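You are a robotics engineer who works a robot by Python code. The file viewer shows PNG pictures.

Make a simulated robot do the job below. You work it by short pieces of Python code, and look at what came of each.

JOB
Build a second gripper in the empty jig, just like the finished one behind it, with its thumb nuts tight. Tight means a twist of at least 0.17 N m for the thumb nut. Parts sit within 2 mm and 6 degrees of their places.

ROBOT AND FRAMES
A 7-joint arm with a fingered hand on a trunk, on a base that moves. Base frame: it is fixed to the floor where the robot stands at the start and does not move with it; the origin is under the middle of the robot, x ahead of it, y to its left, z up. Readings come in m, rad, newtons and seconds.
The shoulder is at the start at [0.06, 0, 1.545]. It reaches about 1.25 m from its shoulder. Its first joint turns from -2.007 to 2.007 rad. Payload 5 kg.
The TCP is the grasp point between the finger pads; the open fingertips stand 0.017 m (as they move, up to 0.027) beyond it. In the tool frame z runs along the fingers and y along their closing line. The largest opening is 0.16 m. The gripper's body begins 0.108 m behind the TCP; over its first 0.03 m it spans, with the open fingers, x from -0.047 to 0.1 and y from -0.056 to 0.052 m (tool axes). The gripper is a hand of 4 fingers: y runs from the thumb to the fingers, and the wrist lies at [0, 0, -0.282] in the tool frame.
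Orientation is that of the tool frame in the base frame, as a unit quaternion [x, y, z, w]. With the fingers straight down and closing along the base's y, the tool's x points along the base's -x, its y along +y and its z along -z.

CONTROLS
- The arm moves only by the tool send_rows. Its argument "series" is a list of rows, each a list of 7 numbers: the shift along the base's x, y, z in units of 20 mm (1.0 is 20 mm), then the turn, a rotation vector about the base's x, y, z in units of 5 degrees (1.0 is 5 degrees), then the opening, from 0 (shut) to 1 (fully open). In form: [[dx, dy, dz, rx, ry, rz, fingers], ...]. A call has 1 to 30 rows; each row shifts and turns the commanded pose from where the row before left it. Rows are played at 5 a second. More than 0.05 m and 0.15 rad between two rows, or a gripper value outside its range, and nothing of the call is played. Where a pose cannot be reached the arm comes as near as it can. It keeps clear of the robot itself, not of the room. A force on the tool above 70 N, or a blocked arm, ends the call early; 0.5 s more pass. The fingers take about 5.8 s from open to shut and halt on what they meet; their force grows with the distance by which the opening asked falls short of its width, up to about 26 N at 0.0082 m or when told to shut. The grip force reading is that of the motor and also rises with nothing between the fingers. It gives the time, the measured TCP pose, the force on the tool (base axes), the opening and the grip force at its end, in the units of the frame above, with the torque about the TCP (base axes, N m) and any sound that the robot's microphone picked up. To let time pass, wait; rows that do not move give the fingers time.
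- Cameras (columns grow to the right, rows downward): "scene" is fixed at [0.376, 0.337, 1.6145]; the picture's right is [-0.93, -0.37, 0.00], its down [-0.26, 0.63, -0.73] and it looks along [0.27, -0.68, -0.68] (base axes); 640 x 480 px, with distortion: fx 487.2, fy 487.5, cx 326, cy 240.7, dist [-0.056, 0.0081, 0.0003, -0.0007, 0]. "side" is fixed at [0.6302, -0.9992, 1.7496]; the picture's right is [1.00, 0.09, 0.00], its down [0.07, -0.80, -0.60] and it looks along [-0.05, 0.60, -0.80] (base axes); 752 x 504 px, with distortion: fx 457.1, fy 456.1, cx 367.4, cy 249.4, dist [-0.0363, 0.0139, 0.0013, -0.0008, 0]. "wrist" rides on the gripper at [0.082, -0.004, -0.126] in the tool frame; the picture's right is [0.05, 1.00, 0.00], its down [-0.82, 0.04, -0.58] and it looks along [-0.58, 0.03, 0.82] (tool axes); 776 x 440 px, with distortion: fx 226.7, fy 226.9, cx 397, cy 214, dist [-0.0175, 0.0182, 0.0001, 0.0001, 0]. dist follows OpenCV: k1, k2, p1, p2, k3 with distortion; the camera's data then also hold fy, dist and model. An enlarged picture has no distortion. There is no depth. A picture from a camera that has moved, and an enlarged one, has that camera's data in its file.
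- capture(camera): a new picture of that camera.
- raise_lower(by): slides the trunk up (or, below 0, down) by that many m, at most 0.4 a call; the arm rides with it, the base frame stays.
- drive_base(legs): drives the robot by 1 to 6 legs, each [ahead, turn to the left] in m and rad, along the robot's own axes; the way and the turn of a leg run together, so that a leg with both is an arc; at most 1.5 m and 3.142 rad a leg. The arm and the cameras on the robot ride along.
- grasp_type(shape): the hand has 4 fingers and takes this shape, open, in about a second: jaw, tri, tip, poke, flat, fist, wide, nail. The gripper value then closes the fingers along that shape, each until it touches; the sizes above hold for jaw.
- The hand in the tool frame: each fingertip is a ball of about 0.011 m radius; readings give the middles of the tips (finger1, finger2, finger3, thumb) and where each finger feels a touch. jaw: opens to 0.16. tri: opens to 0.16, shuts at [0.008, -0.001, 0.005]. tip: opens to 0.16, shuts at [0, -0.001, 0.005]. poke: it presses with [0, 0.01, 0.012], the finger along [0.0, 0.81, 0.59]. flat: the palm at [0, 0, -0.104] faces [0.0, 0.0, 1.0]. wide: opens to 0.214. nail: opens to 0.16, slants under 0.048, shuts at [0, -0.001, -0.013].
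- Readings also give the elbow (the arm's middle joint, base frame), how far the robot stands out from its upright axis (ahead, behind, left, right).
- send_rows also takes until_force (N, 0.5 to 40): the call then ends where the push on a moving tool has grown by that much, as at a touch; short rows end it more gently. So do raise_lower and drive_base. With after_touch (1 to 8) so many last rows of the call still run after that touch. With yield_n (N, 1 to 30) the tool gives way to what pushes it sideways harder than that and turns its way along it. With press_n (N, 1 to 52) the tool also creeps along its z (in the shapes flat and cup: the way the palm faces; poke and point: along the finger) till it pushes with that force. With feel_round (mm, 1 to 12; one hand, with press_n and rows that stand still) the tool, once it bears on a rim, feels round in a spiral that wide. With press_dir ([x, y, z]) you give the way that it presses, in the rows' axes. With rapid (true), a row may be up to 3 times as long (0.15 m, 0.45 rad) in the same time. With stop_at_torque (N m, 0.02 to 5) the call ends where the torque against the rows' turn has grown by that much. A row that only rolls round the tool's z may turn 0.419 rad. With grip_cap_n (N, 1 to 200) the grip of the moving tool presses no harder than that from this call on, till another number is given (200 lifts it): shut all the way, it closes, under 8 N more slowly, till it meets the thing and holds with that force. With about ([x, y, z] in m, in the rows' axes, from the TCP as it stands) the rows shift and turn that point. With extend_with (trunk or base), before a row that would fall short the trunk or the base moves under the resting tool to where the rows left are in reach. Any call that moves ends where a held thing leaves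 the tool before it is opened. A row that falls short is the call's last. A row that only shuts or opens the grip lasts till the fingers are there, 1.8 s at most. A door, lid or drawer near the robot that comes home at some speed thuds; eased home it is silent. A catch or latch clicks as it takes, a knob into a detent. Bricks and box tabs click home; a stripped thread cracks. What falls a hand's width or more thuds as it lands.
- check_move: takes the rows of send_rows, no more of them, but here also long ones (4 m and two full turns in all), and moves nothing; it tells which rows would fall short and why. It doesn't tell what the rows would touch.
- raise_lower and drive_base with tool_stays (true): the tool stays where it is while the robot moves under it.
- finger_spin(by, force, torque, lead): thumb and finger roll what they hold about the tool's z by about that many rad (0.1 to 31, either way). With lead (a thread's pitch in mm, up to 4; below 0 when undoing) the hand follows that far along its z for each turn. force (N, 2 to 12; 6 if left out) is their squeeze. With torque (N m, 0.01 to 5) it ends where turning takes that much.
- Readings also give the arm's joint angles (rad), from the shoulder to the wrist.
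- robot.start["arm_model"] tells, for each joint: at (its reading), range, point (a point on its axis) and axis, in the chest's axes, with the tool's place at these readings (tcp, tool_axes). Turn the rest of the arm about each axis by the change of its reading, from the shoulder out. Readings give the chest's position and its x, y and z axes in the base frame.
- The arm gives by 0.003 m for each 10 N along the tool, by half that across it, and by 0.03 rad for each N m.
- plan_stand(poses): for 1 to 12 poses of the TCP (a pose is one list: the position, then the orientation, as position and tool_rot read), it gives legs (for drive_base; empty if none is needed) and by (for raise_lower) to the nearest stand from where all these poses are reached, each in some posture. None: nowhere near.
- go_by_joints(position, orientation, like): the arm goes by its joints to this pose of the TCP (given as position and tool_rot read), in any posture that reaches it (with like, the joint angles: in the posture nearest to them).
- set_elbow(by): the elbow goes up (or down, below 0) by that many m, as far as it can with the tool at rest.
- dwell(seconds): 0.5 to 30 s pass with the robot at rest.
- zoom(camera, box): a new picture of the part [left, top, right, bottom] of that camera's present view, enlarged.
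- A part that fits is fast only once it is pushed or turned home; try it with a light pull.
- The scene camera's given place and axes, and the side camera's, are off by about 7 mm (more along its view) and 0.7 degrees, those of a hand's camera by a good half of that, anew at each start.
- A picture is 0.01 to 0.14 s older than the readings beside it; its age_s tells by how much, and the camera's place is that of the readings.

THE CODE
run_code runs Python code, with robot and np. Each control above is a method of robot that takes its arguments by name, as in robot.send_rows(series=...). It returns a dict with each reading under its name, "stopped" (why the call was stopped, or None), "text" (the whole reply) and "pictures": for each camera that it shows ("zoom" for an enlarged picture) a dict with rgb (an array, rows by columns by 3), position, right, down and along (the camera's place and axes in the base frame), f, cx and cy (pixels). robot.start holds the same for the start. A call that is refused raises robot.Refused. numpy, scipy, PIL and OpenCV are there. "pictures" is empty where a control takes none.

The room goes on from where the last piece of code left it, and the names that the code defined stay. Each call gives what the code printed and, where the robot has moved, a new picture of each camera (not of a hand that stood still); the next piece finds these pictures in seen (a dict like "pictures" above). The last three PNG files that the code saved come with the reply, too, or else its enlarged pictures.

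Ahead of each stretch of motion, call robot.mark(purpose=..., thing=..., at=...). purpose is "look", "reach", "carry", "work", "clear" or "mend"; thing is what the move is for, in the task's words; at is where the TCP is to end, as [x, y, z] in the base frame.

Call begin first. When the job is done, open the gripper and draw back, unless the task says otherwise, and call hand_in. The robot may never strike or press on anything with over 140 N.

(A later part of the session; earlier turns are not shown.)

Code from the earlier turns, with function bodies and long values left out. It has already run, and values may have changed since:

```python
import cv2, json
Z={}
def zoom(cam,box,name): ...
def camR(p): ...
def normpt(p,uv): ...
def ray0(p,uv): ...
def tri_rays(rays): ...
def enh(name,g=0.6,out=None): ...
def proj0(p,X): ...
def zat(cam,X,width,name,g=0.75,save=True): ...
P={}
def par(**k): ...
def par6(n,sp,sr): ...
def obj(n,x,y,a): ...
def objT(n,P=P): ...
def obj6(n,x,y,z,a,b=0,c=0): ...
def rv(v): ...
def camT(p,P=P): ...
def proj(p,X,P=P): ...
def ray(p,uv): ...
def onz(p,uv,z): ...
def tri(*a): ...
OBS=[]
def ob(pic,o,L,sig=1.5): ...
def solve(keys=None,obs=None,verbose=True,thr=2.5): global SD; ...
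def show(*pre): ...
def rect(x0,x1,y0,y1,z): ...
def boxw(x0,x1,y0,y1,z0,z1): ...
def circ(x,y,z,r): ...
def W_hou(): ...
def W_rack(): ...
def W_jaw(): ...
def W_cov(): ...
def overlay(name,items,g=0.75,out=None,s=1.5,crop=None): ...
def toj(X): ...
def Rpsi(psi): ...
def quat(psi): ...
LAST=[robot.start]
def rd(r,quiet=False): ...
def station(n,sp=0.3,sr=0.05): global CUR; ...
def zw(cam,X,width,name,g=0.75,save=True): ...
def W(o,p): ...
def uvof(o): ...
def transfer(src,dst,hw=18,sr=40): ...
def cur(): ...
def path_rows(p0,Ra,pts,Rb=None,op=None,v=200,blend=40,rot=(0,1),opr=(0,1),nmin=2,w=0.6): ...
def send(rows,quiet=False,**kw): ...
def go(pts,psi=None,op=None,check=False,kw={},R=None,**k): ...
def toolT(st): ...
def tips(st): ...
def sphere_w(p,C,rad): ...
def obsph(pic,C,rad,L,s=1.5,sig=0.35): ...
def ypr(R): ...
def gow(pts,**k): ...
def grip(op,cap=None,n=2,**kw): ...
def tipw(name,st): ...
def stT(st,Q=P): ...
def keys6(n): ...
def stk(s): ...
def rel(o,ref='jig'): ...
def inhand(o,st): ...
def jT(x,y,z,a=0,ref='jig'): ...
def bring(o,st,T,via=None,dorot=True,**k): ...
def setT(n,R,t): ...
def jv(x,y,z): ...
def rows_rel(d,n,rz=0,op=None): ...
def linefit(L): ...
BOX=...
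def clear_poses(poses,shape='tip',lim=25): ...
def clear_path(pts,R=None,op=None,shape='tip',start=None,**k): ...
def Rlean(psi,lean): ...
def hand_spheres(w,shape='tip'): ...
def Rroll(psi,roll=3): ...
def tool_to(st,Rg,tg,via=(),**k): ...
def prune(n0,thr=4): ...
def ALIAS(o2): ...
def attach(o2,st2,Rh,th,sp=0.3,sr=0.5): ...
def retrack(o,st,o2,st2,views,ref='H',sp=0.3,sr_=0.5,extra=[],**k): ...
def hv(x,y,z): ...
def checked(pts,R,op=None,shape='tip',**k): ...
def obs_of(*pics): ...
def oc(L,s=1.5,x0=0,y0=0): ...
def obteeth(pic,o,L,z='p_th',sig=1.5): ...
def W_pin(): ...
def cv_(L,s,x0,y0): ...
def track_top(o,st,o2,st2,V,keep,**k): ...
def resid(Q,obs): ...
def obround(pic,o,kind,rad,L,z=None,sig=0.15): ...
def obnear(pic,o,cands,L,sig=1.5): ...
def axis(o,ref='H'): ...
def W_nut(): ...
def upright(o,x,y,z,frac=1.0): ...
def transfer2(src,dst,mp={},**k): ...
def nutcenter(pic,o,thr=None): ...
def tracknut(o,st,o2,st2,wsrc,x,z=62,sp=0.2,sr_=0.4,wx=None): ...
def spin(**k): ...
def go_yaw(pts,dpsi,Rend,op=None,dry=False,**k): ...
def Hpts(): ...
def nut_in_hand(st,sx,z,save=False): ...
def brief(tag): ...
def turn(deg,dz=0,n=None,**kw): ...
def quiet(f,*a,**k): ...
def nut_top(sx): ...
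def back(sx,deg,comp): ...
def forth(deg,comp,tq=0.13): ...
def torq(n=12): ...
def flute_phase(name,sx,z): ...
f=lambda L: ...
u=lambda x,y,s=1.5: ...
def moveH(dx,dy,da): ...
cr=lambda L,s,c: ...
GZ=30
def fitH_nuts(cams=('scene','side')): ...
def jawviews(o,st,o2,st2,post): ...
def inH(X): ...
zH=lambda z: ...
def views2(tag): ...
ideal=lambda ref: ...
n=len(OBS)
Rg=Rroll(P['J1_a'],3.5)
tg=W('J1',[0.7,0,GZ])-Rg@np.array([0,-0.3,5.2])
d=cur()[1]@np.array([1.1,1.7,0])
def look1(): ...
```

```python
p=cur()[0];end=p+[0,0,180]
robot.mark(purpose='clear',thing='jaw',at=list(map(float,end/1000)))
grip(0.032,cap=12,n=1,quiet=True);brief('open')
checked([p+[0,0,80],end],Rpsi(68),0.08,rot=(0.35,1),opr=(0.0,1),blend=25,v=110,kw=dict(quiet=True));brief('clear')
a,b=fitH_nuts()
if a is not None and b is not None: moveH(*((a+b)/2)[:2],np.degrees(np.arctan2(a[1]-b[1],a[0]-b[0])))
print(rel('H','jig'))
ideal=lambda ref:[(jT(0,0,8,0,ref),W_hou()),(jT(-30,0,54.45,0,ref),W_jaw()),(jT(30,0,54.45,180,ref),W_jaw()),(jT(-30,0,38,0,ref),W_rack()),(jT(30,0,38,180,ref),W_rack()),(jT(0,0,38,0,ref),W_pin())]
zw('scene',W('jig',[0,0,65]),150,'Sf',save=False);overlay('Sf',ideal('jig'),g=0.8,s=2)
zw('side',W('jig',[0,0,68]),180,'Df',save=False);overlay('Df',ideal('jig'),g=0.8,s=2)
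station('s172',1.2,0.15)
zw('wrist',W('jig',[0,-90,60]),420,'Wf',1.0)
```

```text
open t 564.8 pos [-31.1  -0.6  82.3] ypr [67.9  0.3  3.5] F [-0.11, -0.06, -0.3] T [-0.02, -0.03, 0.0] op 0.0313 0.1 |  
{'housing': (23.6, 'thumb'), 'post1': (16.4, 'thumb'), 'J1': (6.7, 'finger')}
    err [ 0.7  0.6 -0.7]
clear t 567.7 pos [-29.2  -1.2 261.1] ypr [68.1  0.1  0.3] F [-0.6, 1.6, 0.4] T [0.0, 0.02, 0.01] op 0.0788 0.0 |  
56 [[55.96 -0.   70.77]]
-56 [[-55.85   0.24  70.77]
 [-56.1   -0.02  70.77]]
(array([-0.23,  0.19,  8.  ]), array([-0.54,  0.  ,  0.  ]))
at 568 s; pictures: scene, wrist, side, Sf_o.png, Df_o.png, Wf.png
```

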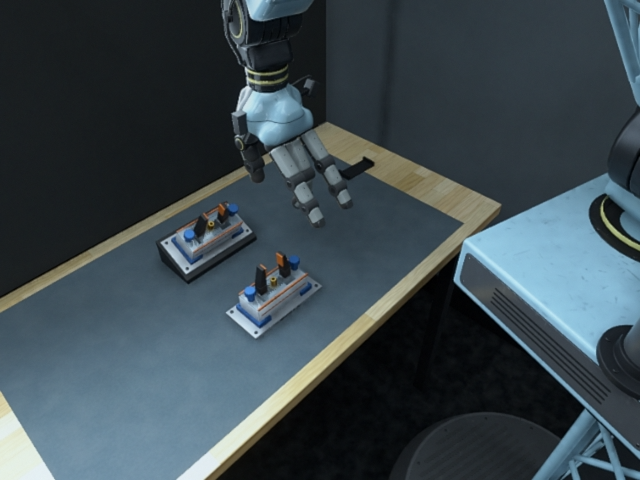

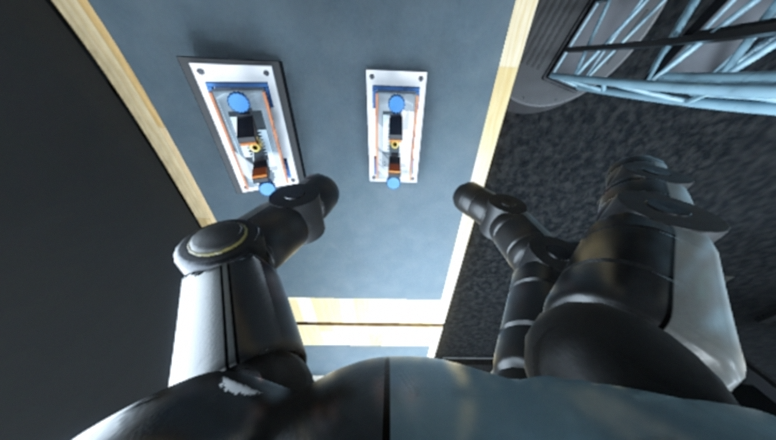

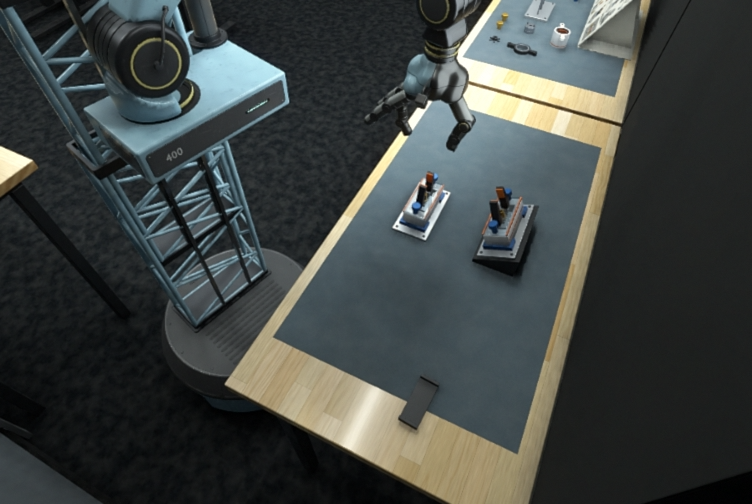

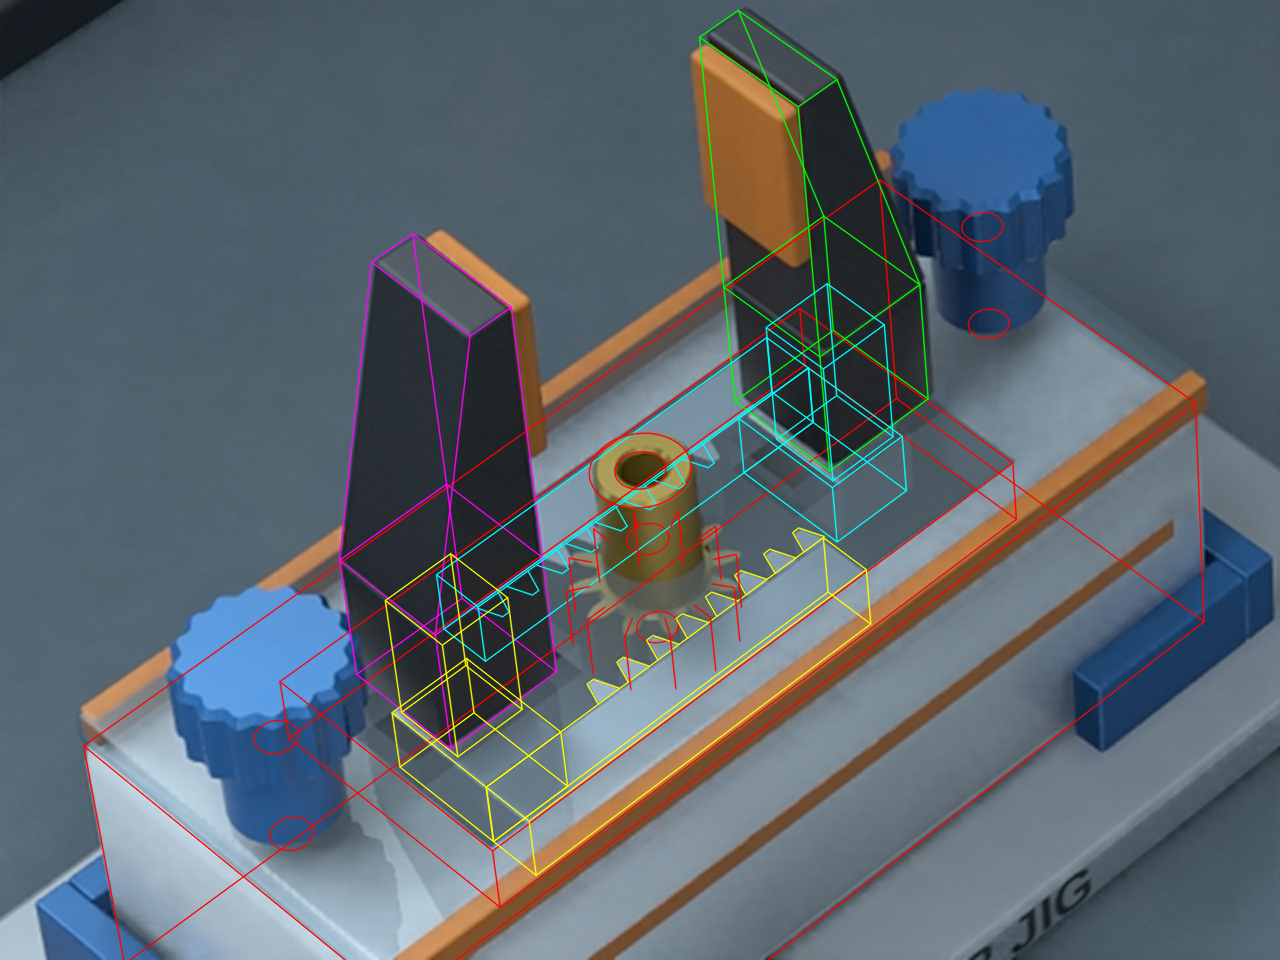

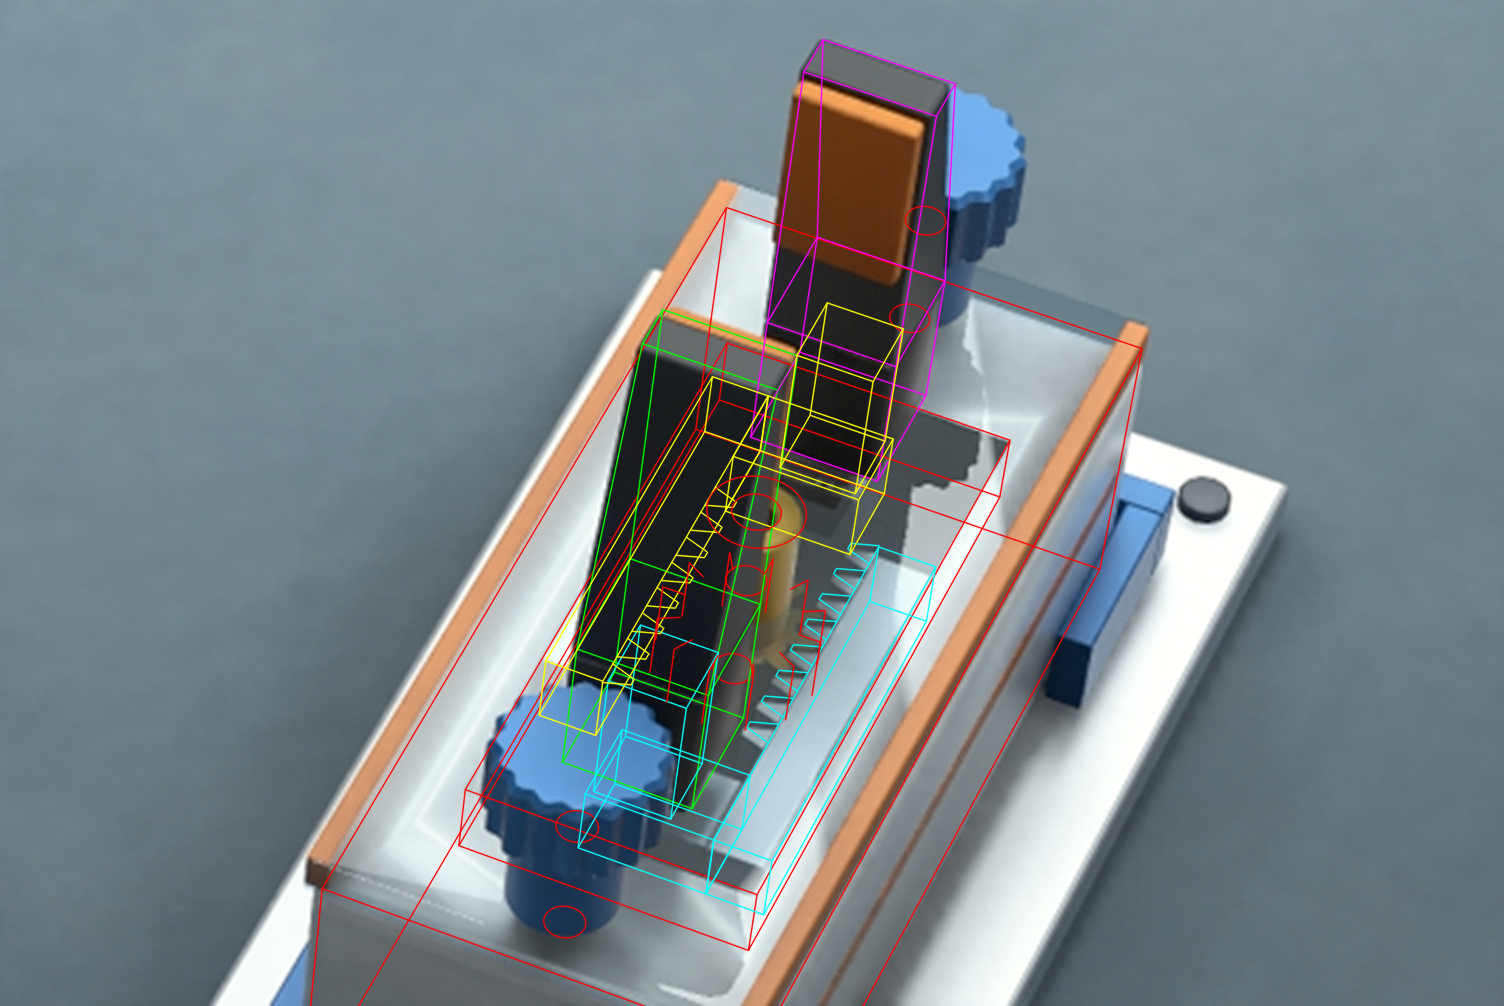

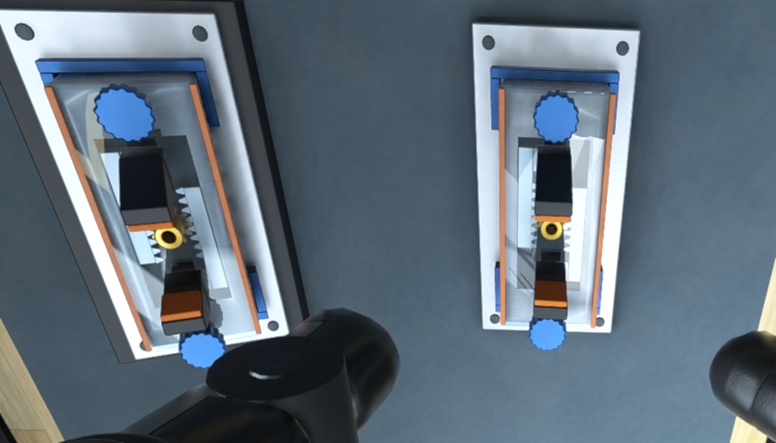

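```python
zw('scene',W('H',[56,0,60]),70,'N1',save=False);print('nut 1 phase (12.6 when tightened)',flute_phase('N1',56,45.3))
zw('side',W('H',[-56,0,60]),90,'N2',save=False);print('nut 2 phase',flute_phase('N2',-56,45.3))
A=Z['Sf']['rgb'].astype(np.float32).mean(2)
r=robot.dwell(seconds=3);LAST[0]=r
zw('scene',W('jig',[0,0,65]),150,'Sf2',save=False);B=Z['Sf2']['rgb'].astype(np.float32).mean(2)
for nm,(x0,y0,x1,y1) in dict(jaw1=(330,0,440,140),jaw2=(160,100,290,240),pinion=(285,205,365,300),nut1=(75,285,190,400)).items():
    w=cv2.createHanningWindow((x1-x0,y1-y0),cv2.CV_32F);print(nm,np.round(cv2.phaseCorrelate(A[y0:y1,x0:x1].copy(),B[y0:y1,x0:x1].copy(),w)[0],2))
setT('J1',*jT(-30,0,46.5,0,'H'));setT('R1',*jT(-30,0,30,0,'H'));setT('J2',*jT(30,0,46.5,180,'H'))
zw('scene',W('H',[-25,0,70]),100,'Sg',save=False);overlay('Sg',[('J1',W_jaw()),('R1',W_rack())],g=0.7,s=1.6)
zw('scene',W('jig',[0,-100,50]),400,'Sall');zw('side',W('jig',[0,-100,50]),460,'Dall')
```

```text
nut 1 phase (12.6 when tightened) (np.int64(16), 12.6)
nut 2 phase (np.int64(16), 20.0)
jaw1 [0.01 0.02]
jaw2 [ 0.49 -0.01]
pinion [-0.    0.05]
nut1 [-0.01 -0.03]
at 571 s; pictures: scene, wrist, side, Sg_o.png, Sall.png, Dall.png
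```

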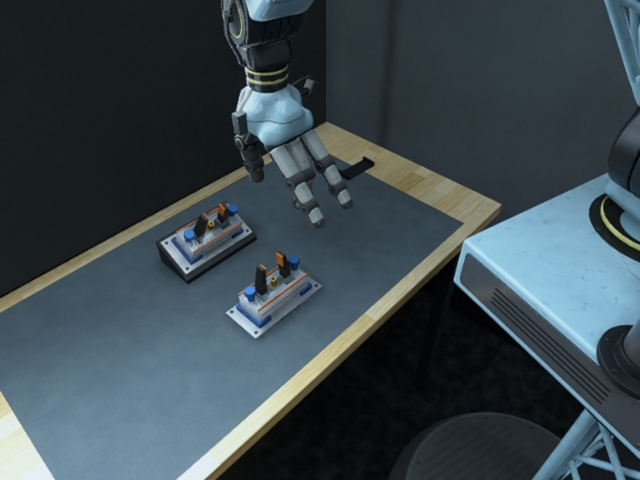

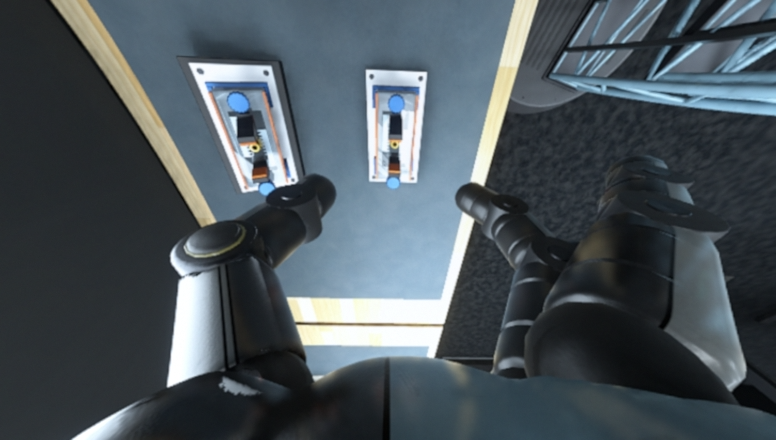

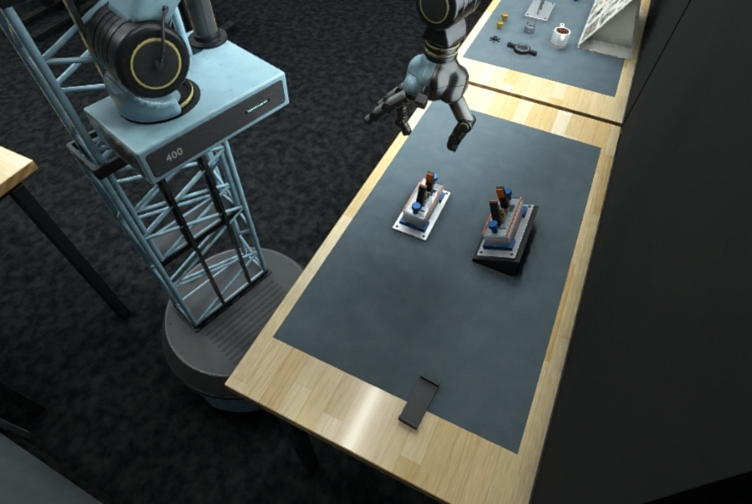

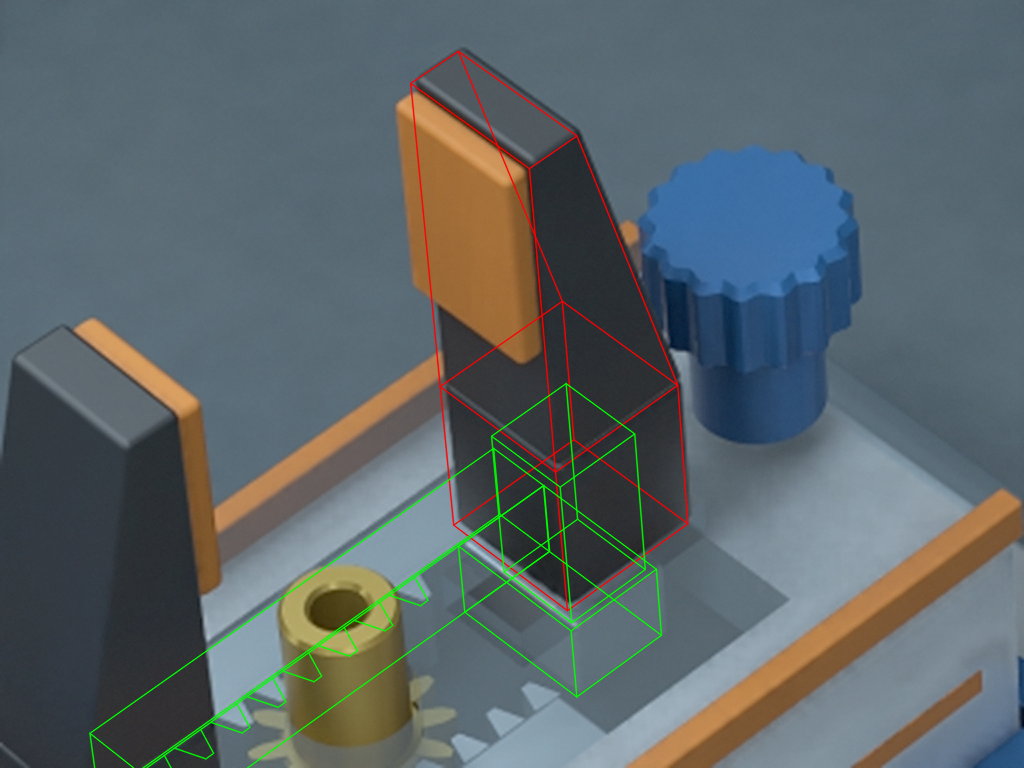

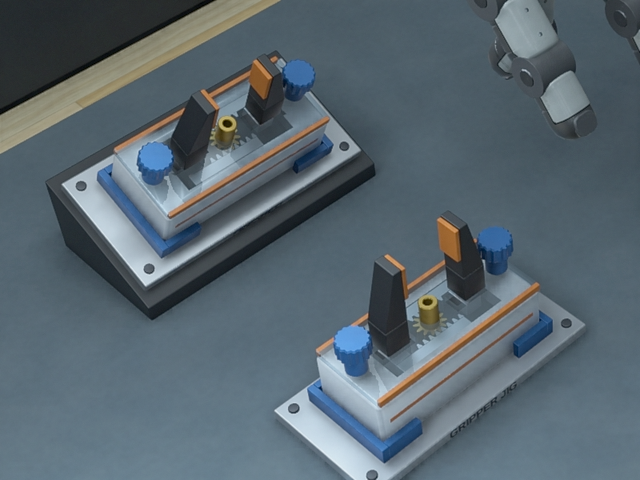

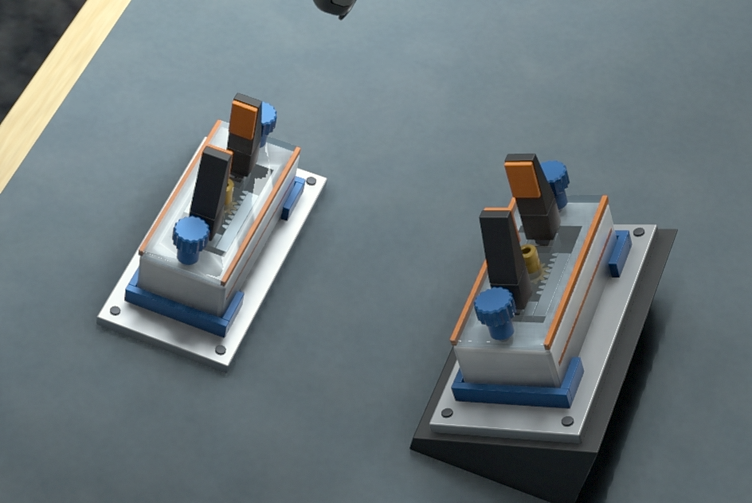

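Request:
hand_in()

```text
Handed in.
```

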